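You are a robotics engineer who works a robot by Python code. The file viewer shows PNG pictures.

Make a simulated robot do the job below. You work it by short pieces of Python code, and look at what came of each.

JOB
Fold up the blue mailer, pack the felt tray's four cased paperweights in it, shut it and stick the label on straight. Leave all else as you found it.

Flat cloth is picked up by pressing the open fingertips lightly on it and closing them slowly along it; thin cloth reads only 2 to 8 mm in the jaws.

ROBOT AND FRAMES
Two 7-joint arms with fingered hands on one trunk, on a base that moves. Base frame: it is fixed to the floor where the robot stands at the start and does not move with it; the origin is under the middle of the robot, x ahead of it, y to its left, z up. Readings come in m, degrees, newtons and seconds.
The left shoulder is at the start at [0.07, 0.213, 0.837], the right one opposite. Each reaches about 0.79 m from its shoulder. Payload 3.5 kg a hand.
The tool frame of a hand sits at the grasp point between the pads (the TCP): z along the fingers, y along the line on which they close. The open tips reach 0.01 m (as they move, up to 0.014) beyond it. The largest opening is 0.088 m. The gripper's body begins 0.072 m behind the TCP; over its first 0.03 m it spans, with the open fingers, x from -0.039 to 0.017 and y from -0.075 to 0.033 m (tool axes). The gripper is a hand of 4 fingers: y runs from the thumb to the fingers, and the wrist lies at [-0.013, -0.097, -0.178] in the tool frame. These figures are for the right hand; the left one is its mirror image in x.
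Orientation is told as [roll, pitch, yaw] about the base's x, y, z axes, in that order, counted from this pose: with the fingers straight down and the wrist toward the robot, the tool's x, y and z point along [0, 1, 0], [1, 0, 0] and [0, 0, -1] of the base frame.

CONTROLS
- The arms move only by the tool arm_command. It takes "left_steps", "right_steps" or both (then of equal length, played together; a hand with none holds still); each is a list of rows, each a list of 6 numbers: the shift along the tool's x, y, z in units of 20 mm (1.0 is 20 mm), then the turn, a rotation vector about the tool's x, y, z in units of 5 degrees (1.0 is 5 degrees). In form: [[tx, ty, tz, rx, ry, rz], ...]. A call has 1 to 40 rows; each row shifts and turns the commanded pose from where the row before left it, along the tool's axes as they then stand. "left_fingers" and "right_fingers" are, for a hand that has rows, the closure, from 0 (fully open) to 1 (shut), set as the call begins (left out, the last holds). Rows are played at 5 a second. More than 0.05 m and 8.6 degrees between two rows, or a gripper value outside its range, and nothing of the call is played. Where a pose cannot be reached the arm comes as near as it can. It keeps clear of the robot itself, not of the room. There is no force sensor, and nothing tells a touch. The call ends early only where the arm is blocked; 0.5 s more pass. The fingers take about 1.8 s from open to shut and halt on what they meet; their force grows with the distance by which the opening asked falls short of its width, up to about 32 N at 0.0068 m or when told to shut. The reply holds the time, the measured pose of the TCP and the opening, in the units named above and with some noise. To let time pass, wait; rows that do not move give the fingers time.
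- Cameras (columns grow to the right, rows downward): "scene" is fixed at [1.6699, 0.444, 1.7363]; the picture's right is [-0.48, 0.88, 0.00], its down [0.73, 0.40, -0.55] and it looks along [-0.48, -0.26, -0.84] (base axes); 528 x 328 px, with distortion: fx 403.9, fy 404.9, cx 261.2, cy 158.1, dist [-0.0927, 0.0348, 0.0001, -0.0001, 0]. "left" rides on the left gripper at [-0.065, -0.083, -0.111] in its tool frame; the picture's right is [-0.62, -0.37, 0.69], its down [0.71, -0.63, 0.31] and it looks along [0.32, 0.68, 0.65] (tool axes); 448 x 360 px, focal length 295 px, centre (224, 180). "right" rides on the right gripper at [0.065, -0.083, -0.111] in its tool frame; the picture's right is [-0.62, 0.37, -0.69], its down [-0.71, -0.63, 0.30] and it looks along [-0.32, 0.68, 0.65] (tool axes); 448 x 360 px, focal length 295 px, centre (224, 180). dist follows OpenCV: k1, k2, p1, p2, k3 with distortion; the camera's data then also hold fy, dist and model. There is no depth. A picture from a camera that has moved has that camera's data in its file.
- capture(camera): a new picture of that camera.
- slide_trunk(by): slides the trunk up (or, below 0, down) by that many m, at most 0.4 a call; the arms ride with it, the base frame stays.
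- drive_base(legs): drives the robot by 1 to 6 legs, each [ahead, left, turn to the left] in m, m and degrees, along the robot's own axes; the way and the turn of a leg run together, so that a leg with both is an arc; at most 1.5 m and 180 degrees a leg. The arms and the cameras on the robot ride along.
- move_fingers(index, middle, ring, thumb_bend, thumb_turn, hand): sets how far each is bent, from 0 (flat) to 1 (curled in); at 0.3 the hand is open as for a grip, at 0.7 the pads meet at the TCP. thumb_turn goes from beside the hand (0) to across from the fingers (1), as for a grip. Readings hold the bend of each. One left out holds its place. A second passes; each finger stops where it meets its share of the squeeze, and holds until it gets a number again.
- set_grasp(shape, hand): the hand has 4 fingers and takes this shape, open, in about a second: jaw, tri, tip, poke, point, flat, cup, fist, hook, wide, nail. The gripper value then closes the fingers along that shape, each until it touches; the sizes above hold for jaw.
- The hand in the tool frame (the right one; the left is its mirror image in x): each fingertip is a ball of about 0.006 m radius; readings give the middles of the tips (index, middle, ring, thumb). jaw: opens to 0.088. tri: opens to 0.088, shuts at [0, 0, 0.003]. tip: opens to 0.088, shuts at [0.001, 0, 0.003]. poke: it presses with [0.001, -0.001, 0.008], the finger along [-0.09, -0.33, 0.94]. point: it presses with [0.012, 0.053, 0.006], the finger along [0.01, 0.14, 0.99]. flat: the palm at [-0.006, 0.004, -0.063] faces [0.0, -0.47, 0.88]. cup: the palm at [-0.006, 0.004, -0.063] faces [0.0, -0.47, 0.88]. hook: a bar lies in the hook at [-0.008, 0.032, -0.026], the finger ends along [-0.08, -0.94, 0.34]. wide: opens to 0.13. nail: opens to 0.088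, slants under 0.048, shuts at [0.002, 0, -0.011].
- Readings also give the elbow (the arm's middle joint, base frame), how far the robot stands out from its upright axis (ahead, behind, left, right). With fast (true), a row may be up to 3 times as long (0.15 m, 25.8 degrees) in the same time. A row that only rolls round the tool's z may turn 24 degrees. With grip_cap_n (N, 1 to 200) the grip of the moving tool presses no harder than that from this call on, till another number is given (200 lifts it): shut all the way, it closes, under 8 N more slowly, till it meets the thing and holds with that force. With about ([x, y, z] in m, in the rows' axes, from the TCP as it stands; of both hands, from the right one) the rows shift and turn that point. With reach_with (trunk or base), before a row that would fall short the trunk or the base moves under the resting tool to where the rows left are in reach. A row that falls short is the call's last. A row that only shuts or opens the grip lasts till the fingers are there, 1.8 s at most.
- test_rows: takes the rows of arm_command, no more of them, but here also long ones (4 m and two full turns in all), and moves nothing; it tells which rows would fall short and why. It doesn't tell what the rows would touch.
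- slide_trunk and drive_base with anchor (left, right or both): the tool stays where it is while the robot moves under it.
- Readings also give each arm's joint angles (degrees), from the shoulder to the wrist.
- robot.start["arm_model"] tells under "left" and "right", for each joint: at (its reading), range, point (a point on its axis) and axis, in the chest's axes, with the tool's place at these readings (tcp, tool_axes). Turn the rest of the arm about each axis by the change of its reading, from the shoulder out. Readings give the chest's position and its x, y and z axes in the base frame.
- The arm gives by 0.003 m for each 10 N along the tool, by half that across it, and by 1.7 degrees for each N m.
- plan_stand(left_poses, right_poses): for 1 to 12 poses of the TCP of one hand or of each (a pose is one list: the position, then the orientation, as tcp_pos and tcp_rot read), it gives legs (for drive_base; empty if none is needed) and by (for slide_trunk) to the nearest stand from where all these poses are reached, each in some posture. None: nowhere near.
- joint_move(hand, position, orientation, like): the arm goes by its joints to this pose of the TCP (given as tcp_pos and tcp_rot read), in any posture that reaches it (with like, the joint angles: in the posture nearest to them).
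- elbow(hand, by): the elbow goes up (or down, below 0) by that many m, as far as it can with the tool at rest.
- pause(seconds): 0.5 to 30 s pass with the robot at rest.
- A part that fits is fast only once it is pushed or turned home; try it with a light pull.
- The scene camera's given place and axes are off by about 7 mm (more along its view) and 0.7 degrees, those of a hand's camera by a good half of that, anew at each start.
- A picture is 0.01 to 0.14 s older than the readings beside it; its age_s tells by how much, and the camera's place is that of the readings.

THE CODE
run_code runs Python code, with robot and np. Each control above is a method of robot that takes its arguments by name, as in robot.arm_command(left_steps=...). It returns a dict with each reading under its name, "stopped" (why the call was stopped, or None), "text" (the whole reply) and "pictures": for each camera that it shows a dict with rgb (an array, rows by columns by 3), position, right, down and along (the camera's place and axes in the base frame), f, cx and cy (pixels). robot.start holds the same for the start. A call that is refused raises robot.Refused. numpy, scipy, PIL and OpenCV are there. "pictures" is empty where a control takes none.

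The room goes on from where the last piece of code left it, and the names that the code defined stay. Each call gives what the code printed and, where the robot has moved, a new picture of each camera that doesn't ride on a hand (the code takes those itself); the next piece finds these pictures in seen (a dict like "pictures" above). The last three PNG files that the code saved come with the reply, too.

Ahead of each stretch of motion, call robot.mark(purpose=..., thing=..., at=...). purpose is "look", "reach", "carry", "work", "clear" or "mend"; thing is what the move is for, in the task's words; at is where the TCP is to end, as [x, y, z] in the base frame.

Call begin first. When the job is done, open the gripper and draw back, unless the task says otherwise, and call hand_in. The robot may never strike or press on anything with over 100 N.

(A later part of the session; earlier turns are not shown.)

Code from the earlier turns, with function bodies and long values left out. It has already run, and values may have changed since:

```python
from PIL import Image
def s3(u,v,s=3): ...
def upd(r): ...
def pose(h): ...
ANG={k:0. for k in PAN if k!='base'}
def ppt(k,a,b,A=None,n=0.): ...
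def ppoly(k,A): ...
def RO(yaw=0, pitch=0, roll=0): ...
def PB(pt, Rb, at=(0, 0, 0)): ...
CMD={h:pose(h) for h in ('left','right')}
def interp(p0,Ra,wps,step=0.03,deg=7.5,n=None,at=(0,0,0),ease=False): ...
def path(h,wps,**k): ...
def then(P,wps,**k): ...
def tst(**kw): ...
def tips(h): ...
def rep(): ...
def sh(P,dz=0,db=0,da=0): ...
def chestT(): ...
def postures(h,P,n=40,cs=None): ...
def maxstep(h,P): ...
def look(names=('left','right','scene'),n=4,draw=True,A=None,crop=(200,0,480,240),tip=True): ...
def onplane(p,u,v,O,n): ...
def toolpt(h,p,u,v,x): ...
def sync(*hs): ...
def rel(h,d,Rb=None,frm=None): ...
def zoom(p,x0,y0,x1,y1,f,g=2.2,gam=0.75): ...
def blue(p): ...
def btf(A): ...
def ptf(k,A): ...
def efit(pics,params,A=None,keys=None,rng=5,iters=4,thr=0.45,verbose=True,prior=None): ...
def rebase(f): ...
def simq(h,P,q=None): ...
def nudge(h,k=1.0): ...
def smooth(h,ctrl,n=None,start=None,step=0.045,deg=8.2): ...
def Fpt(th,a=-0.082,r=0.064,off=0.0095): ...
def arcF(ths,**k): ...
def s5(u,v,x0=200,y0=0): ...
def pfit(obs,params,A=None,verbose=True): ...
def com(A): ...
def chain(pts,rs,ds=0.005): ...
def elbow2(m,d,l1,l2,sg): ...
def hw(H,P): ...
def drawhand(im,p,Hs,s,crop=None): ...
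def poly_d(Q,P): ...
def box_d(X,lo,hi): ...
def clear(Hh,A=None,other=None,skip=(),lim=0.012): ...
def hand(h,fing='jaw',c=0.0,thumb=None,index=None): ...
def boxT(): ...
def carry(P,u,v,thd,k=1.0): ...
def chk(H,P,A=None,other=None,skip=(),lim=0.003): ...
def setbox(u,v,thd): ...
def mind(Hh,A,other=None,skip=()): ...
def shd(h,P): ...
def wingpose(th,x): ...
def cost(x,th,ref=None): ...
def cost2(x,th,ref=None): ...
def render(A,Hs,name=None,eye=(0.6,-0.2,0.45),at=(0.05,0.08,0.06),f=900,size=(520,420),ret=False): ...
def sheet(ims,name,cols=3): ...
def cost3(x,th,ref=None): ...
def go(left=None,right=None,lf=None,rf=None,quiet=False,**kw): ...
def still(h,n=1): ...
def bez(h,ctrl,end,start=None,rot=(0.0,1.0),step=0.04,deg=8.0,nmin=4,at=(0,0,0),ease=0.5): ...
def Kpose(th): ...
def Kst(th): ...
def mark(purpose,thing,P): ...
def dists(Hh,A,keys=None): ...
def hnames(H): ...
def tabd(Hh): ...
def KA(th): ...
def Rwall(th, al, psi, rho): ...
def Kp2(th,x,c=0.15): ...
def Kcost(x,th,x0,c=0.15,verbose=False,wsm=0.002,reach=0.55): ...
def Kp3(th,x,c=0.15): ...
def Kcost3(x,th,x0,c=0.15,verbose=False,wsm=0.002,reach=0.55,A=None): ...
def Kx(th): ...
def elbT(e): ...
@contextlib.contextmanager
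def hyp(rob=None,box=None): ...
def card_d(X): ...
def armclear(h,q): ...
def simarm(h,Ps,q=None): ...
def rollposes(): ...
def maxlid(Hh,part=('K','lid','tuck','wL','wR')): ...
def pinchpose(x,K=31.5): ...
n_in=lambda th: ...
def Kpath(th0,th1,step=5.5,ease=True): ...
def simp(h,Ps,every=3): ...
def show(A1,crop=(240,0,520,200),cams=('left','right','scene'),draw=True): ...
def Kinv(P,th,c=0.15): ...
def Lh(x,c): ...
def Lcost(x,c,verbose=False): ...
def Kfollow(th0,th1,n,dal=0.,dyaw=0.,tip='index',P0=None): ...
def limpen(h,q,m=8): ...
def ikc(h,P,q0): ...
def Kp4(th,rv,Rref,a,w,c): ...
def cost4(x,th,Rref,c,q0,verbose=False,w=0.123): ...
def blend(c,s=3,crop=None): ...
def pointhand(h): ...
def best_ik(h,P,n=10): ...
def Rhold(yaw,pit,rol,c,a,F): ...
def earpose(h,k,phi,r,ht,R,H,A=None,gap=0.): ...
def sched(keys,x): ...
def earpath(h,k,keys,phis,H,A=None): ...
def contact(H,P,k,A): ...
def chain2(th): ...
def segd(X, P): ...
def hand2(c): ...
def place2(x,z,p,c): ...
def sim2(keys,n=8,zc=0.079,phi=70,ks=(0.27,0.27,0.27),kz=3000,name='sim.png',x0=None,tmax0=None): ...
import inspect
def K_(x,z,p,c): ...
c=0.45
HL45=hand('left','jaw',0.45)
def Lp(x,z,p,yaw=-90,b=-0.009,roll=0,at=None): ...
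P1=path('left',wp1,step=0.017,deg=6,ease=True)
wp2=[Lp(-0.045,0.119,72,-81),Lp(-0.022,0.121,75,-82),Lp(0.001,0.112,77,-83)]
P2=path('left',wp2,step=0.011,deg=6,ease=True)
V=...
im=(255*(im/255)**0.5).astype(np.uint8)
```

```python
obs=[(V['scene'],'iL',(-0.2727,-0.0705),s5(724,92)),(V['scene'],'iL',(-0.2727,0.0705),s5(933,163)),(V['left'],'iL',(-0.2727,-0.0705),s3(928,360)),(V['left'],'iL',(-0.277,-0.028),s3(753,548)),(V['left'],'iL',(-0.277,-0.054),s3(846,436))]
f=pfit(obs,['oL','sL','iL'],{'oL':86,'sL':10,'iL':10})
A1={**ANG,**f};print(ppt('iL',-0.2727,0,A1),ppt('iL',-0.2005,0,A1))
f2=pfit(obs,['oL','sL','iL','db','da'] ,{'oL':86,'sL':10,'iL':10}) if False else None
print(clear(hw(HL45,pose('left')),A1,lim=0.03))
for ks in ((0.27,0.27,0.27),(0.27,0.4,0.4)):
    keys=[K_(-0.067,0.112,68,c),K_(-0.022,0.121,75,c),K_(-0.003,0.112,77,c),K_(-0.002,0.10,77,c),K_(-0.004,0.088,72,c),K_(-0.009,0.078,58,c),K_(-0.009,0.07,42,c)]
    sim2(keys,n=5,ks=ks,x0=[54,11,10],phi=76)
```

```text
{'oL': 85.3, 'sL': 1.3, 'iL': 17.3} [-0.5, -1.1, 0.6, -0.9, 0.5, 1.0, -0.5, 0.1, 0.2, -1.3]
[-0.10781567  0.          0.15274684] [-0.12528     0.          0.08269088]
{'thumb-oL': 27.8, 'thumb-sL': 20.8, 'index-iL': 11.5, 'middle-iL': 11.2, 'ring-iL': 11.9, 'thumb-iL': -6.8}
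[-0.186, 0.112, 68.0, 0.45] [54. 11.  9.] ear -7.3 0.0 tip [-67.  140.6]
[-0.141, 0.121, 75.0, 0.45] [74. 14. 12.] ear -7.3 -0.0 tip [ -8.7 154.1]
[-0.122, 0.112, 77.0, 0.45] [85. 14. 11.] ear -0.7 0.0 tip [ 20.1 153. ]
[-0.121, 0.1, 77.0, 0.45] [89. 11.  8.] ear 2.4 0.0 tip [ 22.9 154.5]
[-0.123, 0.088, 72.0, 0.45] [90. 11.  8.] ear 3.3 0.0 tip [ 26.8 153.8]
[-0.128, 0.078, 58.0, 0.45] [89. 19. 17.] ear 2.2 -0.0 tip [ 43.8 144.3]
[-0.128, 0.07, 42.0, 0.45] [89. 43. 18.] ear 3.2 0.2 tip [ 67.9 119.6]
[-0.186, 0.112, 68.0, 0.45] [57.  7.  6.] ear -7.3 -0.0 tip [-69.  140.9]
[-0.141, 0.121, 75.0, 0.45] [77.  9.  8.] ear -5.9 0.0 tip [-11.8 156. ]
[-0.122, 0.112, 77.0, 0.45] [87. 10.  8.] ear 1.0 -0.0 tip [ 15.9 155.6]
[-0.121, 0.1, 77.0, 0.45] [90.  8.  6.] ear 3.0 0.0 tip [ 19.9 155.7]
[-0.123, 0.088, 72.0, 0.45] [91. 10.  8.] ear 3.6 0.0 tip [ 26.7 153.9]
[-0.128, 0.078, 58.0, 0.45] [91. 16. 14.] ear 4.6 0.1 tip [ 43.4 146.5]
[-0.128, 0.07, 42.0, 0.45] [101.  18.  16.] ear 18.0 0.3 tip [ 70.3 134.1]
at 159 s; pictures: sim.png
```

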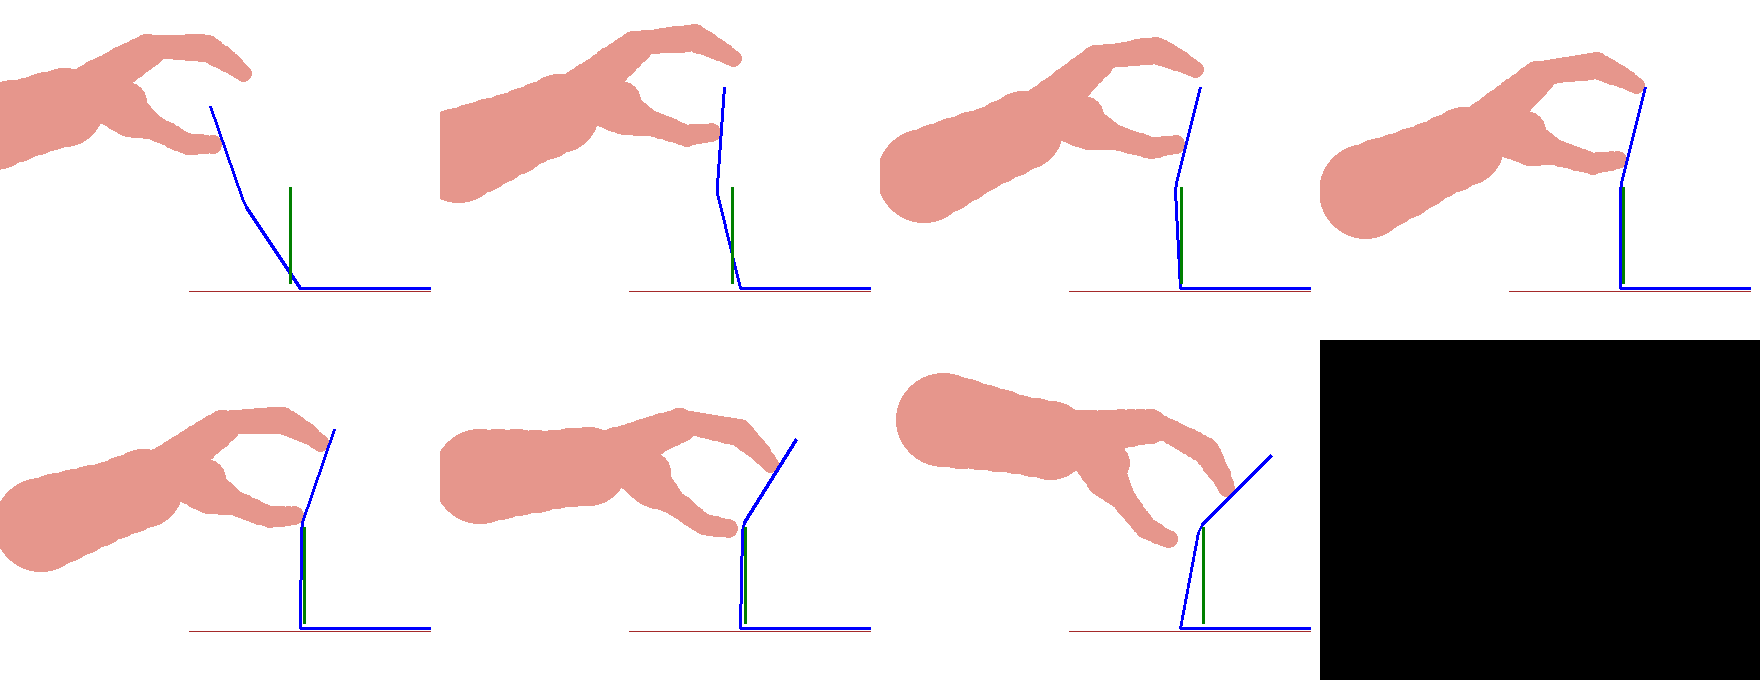

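```python
ANG.update(oL=87,sL=7,iL=7,eFL=89,eBL=89)
mark('work','front wall of the blue mailer',CMD['right'])
upd(robot.move_fingers(hand='right',thumb_bend=0.6));rep()
V=look(A={**ANG,'F':87})
```

```text
left tcp [-0.1181 -0.0097  0.1429] err mm [-1.3 -0.9  0.7] deg [ 0.2 -0.2 -0.3] gap 0.049 bend [0.48, 0.48, 0.48, 0.49, 1.0] 
   tips [[-107.3, -13.9, 171.0], [-110.0, -0.3, 171.2], [-113.6, 14.7, 173.7], [-122.9, -10.1, 111.4]] q [32.2, 49.8, 98.9, 69.8, -70.5, -73.1, -74.7] elbow [-0.37 -0.23  0.23]
right tcp [ 0.0446 -0.0753  0.0355] err mm [ 0.9 -1.   3. ] deg [ 3.  -0.1  0.2] gap 0.0833 bend [0.2, 0.15, 0.2, 0.33, 1.0] 
   tips [[32.6, -18.5, 16.1], [49.4, -8.8, 9.9], [64.2, -14.7, 14.9], [59.8, -107.1, 46.0]] q [113.0, -11.7, 37.2, 113.2, 29.8, 13.2, 20.4] elbow [ 0.19 -0.09  0.5 ]
t 159.9 chest z 1.1866
at 160 s; pictures: scene, left.png, right.png, scene.png
```

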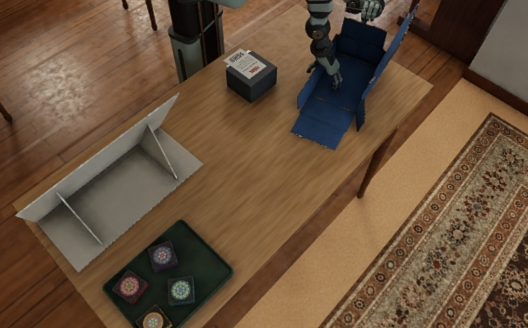

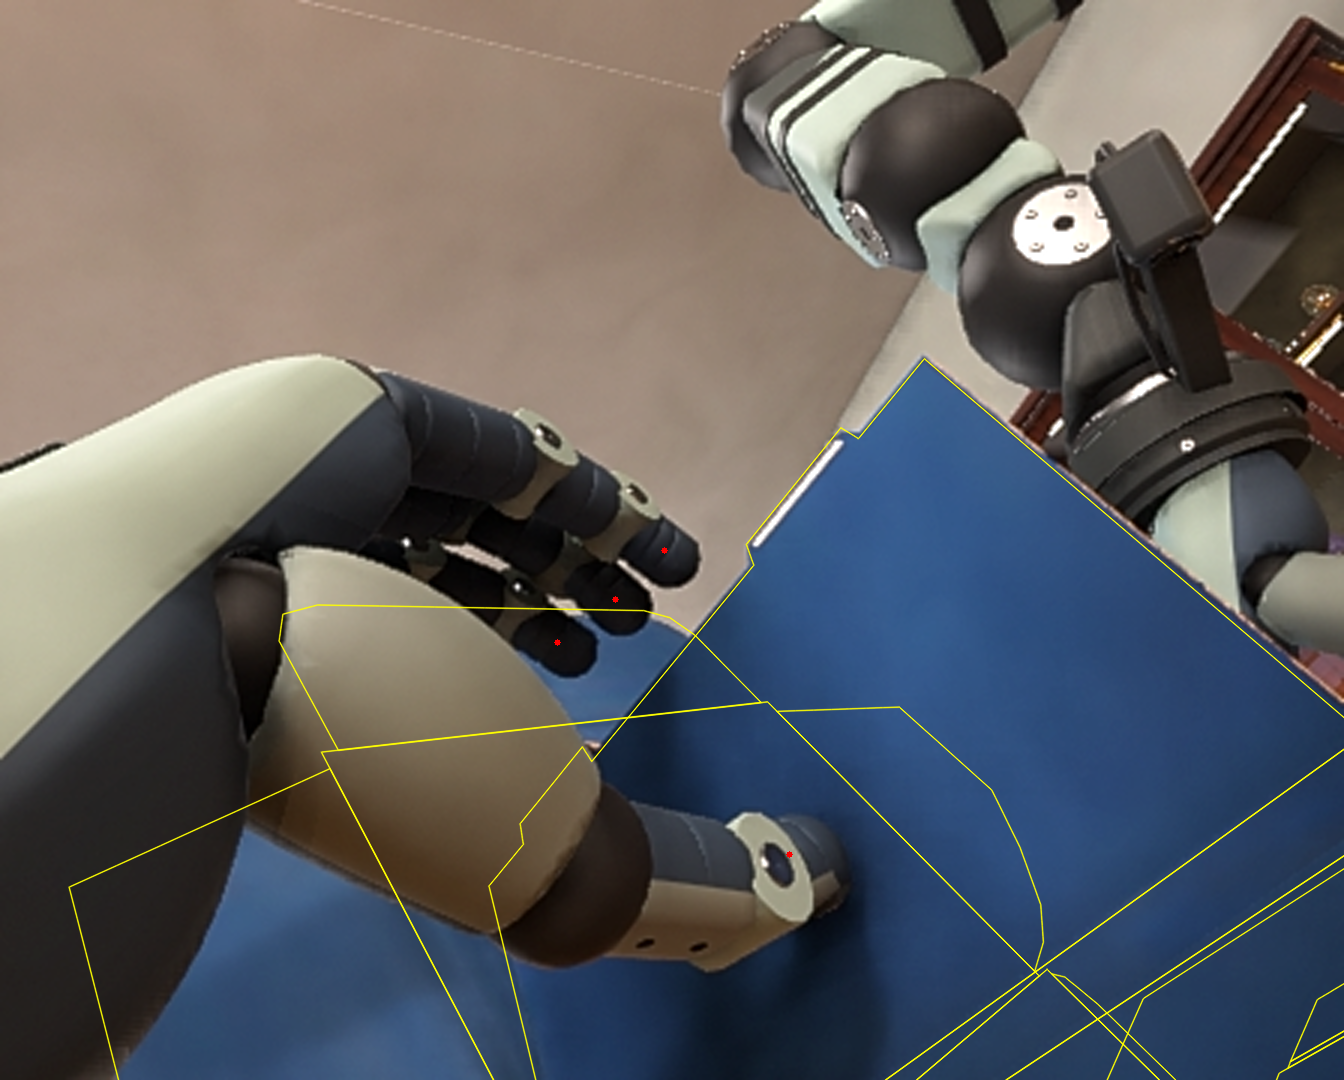

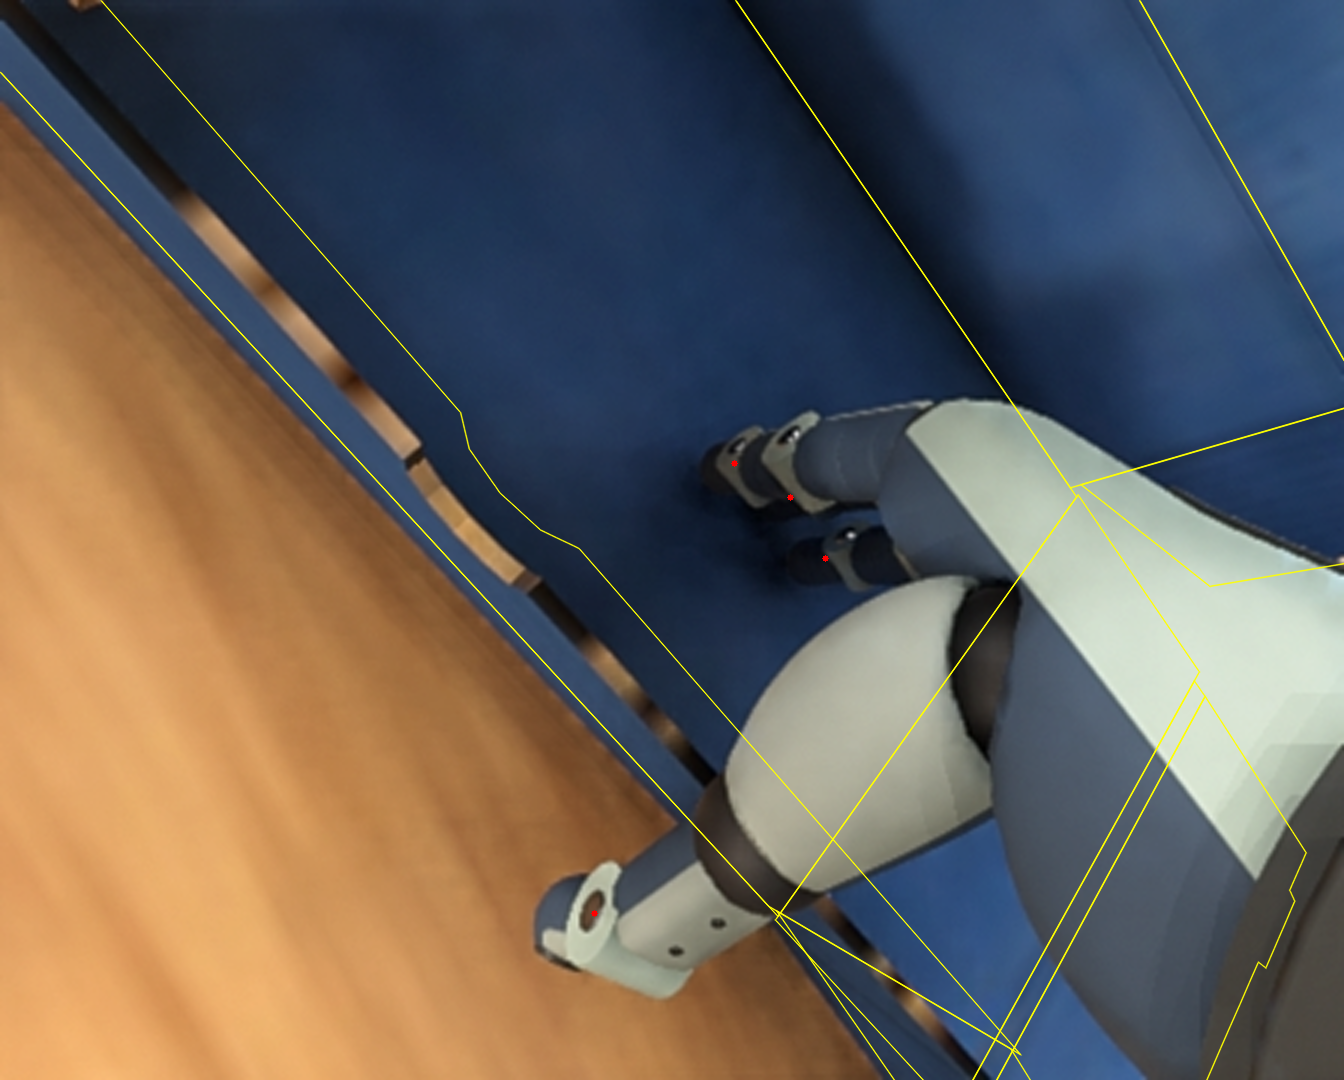

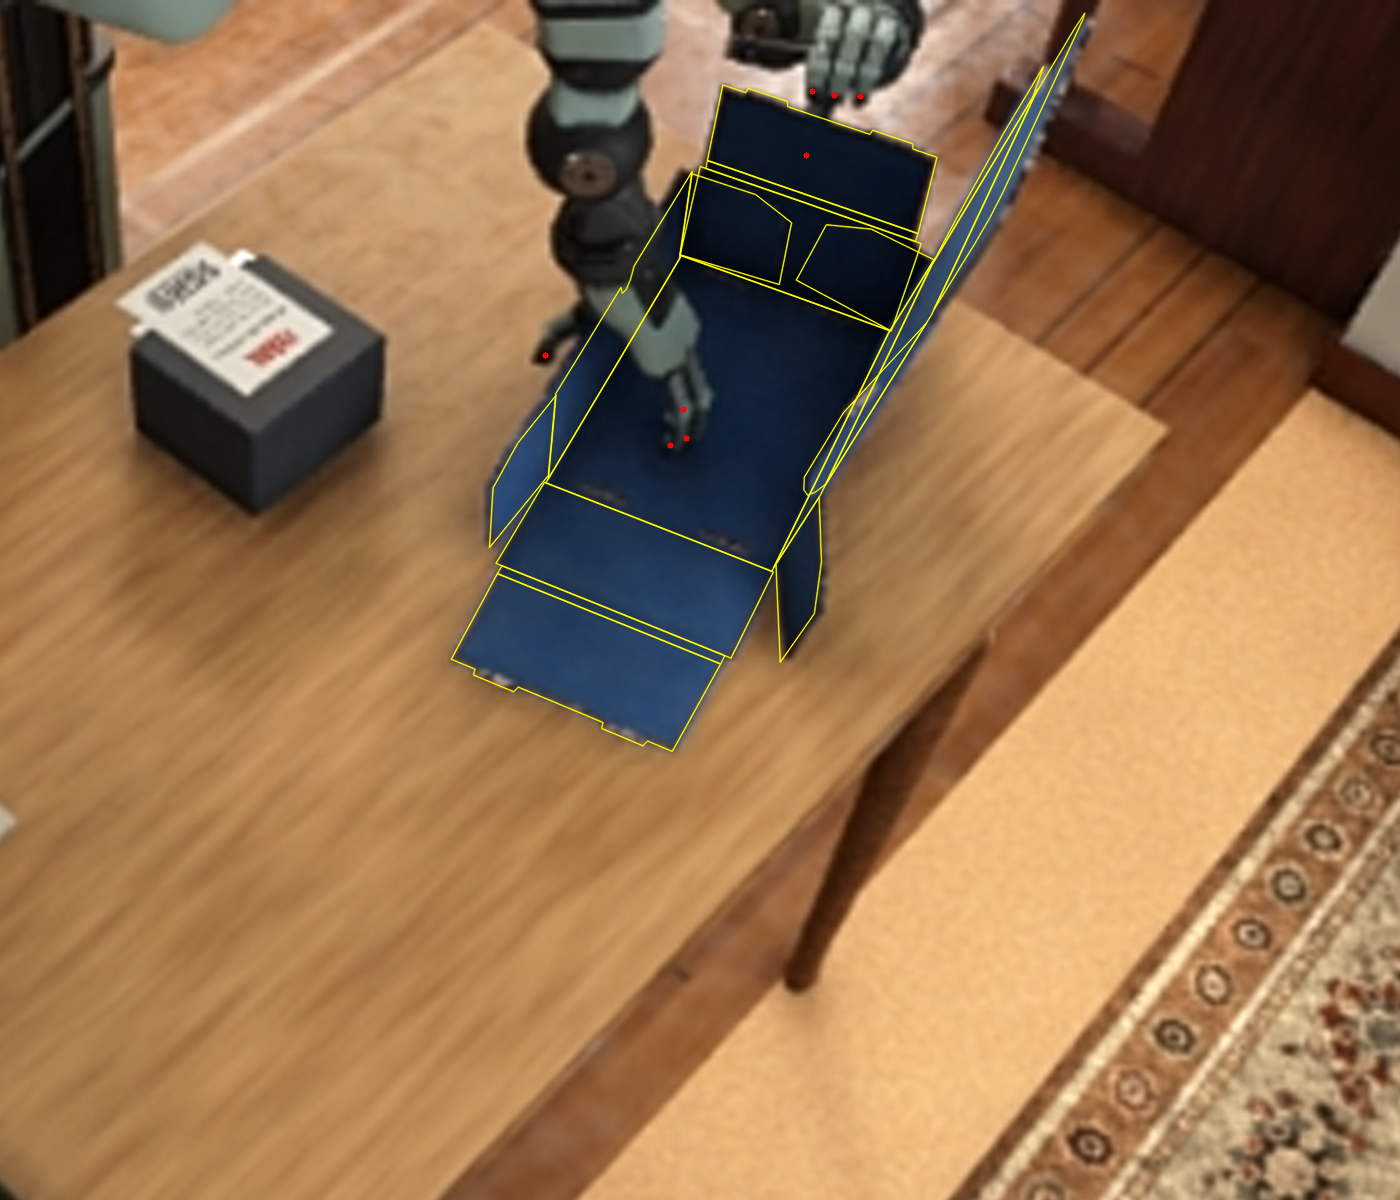

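```python
ANG['F']=81.5
wp3=[Lp(0.001,0.106,86,-84),Lp(0.000,0.096,88,-85),Lp(-0.002,0.086,84,-86),Lp(-0.005,0.080,70,-87),Lp(-0.008,0.075,54,-88),Lp(-0.008,0.069,36,-89),Lp(-0.008,0.066,20,-90)]
P3=path('left',wp3,step=0.008,deg=6,ease=True);print(len(P3))
Rh=hw(hand('right','jaw',0.0),pose('right'))
print(chk(HL45,P3,other=Rh,skip=('oL','sL','iL'),lim=0.015))
if tst(left=P3):
    mark('work','left inner wall of the blue mailer',P3)
    go(left=P3)
    V=look(A={**ANG,'oL':89,'sL':46,'iL':44})
```

```text
18
{'thumb-eFL': (3.2, 17)}
every row is in reach
left tcp [-0.1012 -0.0089  0.0858] err mm [-0.2  0.1  4.2] deg [ 0.5 -0.3 -0.2] gap 0.0488 bend [0.48, 0.49, 0.48, 0.47, 1.0] 
   tips [[-72.2, -15.0, 93.7], [-72.6, 1.6, 92.8], [-71.3, 14.7, 96.7], [-129.1, -8.4, 72.3]] q [103.6, 54.2, 33.6, 103.5, -3.3, -34.1, -119.2] elbow [-0.39 -0.16  0.43]
right tcp [ 0.0447 -0.075   0.0354] err mm [ 1.  -0.7  2.9] deg [ 2.9 -0.   0.2] gap 0.0795 bend [0.2, 0.15, 0.2, 0.33, 1.0] 
   tips [[32.7, -18.3, 15.9], [47.7, -7.6, 9.6], [64.4, -14.4, 14.7], [58.8, -104.0, 45.7]] q [113.2, -11.6, 37.4, 113.3, 29.9, 13.1, 20.5] elbow [ 0.2  -0.09  0.5 ]
t 164.5 chest z 1.186
at 165 s; pictures: scene, left.png, right.png, scene.png
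```

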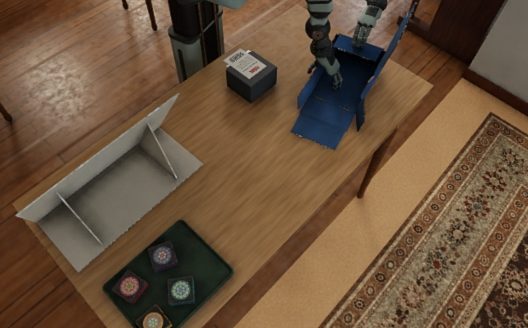

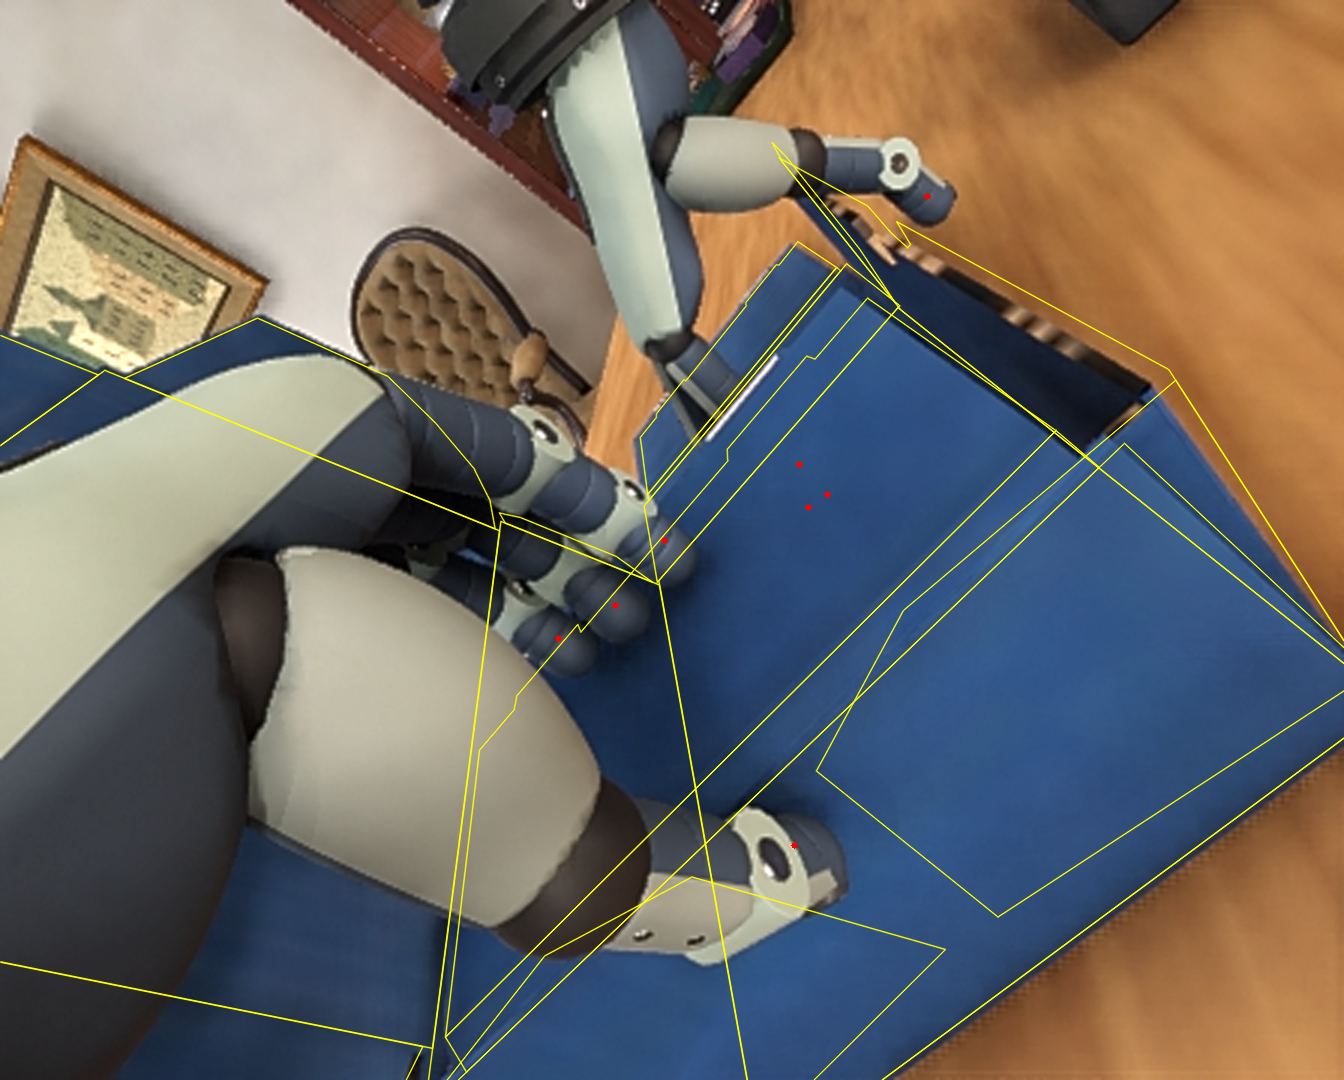

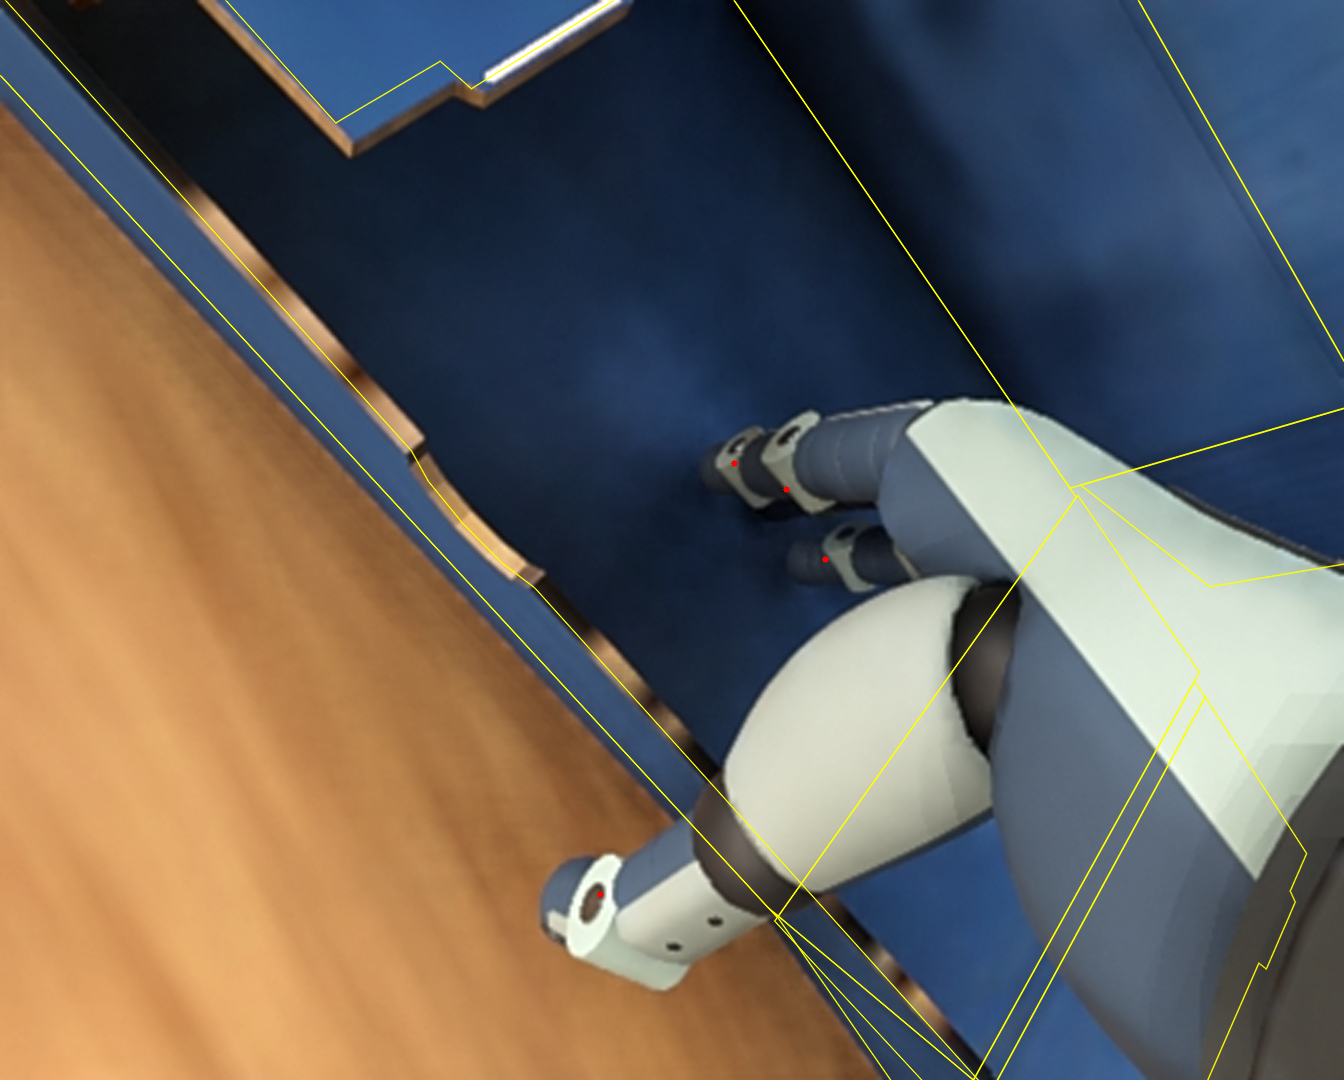

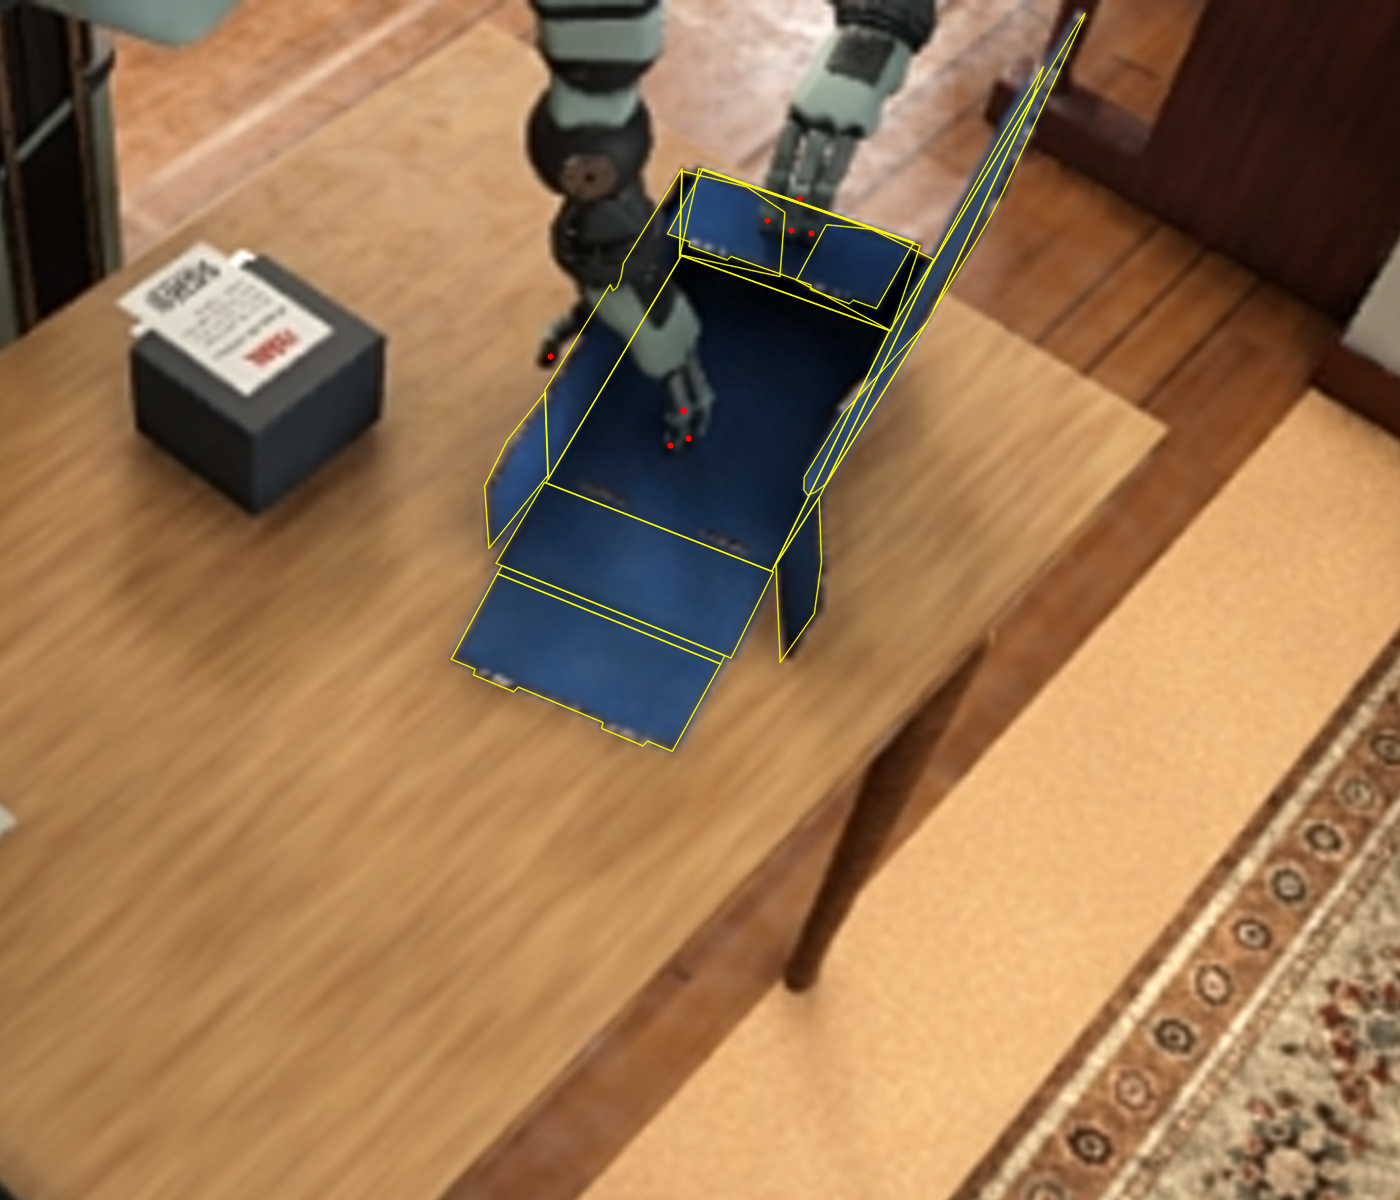

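```python
obs=[(V['left'],'iL',(-0.2727,-0.0705),s3(845,289)),(V['right'],'iL',(-0.2727,-0.0705),s3(350,149)),(V['right'],'iL',(-0.277,-0.054),s3(483,99)),(V['left'],'F',(-0.1152,-0.151),s3(1152,390)),(V['left'],'oL',(-0.1935,-0.077),s3(1108,447)),(V['left'],'iL',(-0.2005,-0.073),s3(1066,437))]
f=pfit(obs,['oL','sL','iL','F'],{'oL':89,'sL':46,'iL':44})
A1={**ANG,**f}
f2=efit([V['scene'],V['left']],['K','lid'],A1,keys=['lid','tuck','wL','wR'],rng=4)
Image.fromarray(zoom(V['left'],230,60,448,260,6,g=1.3)).save('z.png')
```

```text
{'oL': 89.6, 'sL': 82.7, 'iL': 2.8, 'F': 83.7} [5.0, 0.9, 0.7, -4.0, 1.5, 0.3, -1.0, -1.8, 4.3, -2.1, -0.6, 0.6]
{'K': (80.1, 0.4), 'lid': (0.9, 0.7)} n [54, 15] med 0.23
at 165 s; pictures: z.png
```

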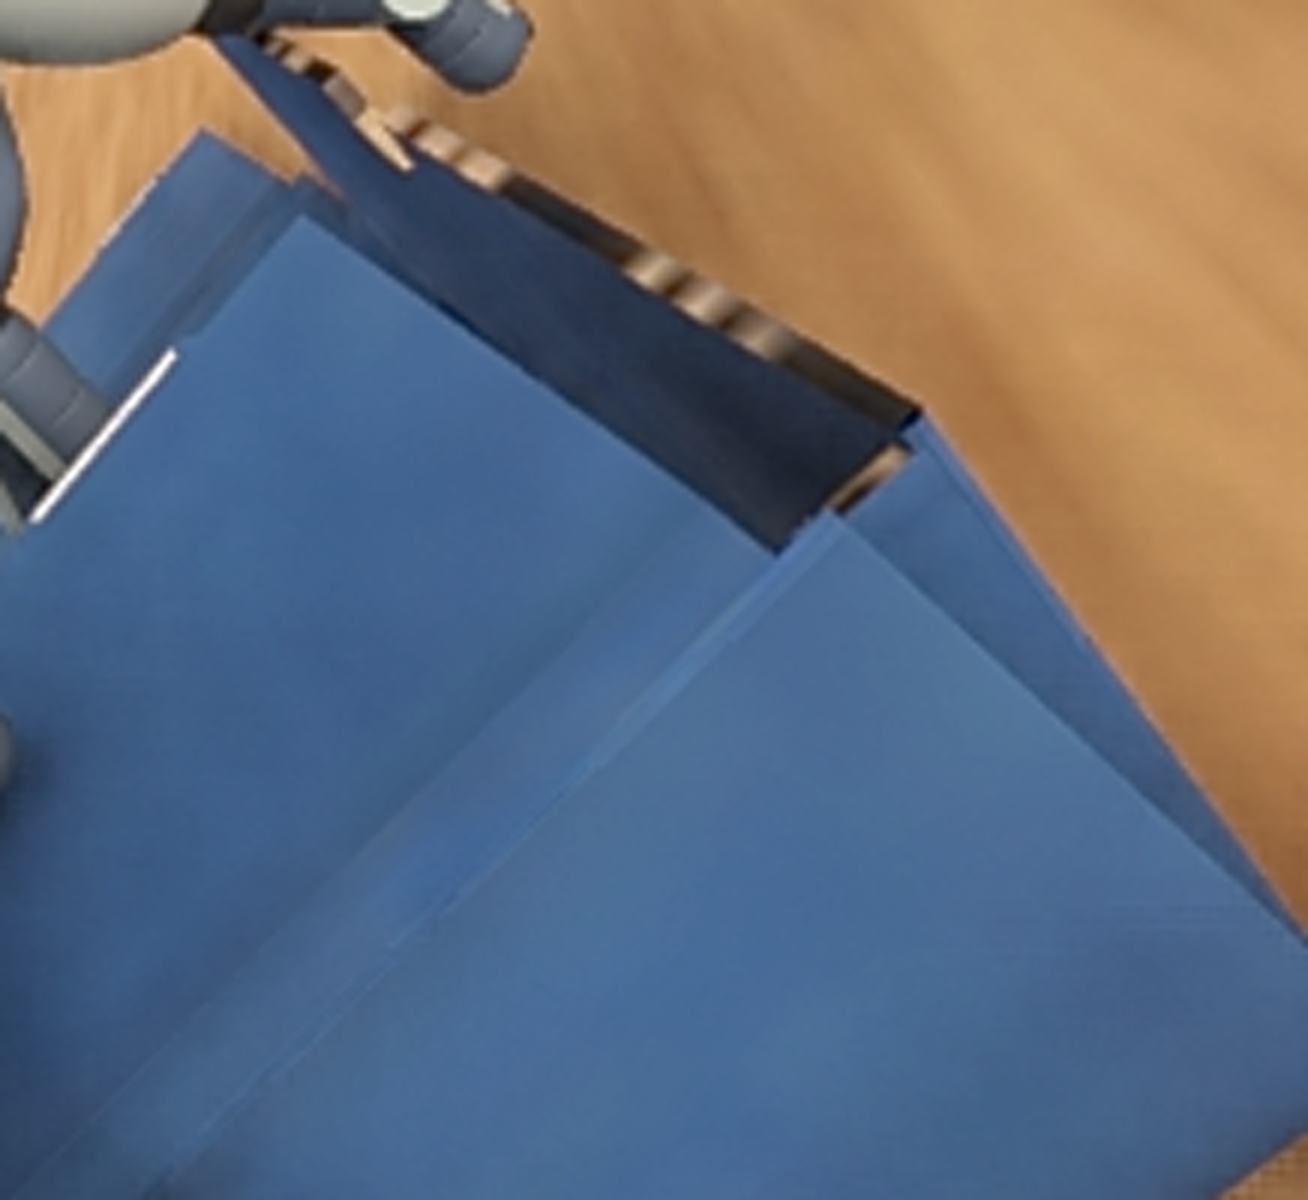

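```python
ANG.update(F=83.7,K=81,oL=89.6,sL=80,iL=6)
wp4=[Lp(-0.0085,0.060,8,-90),Lp(-0.0085,0.052,0,-90),Lp(-0.0085,0.036,0,-90)]
P4=path('left',wp4,step=0.006,deg=5,ease=True);print(len(P4))
print(chk(HL45,P4,other=Rh,skip=('oL','sL','iL'),lim=0.015))
if tst(left=P4):
    mark('work','left inner wall of the blue mailer',P4)
    go(left=P4)
    V=look(A={**ANG,'oL':89,'sL':90,'iL':50})
```

```text
9
{'thumb-eFL': (2.7, 0), 'thumb-eBL': (13.3, 8), 'thenar-eFL': (13.3, 8)}
every row is in reach
left tcp [-0.0971 -0.0094  0.0434] err mm [ 0.6 -0.4  1.6] deg [ 0.2 -0.1 -0.4] gap 0.0496 bend [0.48, 0.48, 0.48, 0.47, 1.0] 
   tips [[-65.8, -13.9, 39.3], [-67.4, -0.4, 40.2], [-65.3, 14.2, 43.2], [-128.0, -8.9, 40.3]] q [105.0, 42.4, 33.7, 105.6, 9.9, -17.4, -115.8] elbow [-0.34 -0.12  0.45]
right tcp [ 0.0448 -0.075   0.0353] err mm [ 1.1 -0.7  2.8] deg [ 3.  -0.1  0.2] gap 0.0737 bend [0.2, 0.15, 0.2, 0.48, 1.0] 
   tips [[32.8, -18.2, 15.9], [47.7, -7.5, 9.6], [64.5, -14.4, 14.7], [57.6, -97.4, 44.4]] q [112.7, -11.9, 37.1, 113.0, 29.8, 13.5, 20.4] elbow [ 0.2 -0.1  0.5]
t 166.8 chest z 1.188
at 167 s; pictures: scene, left.png, right.png, scene.png
```

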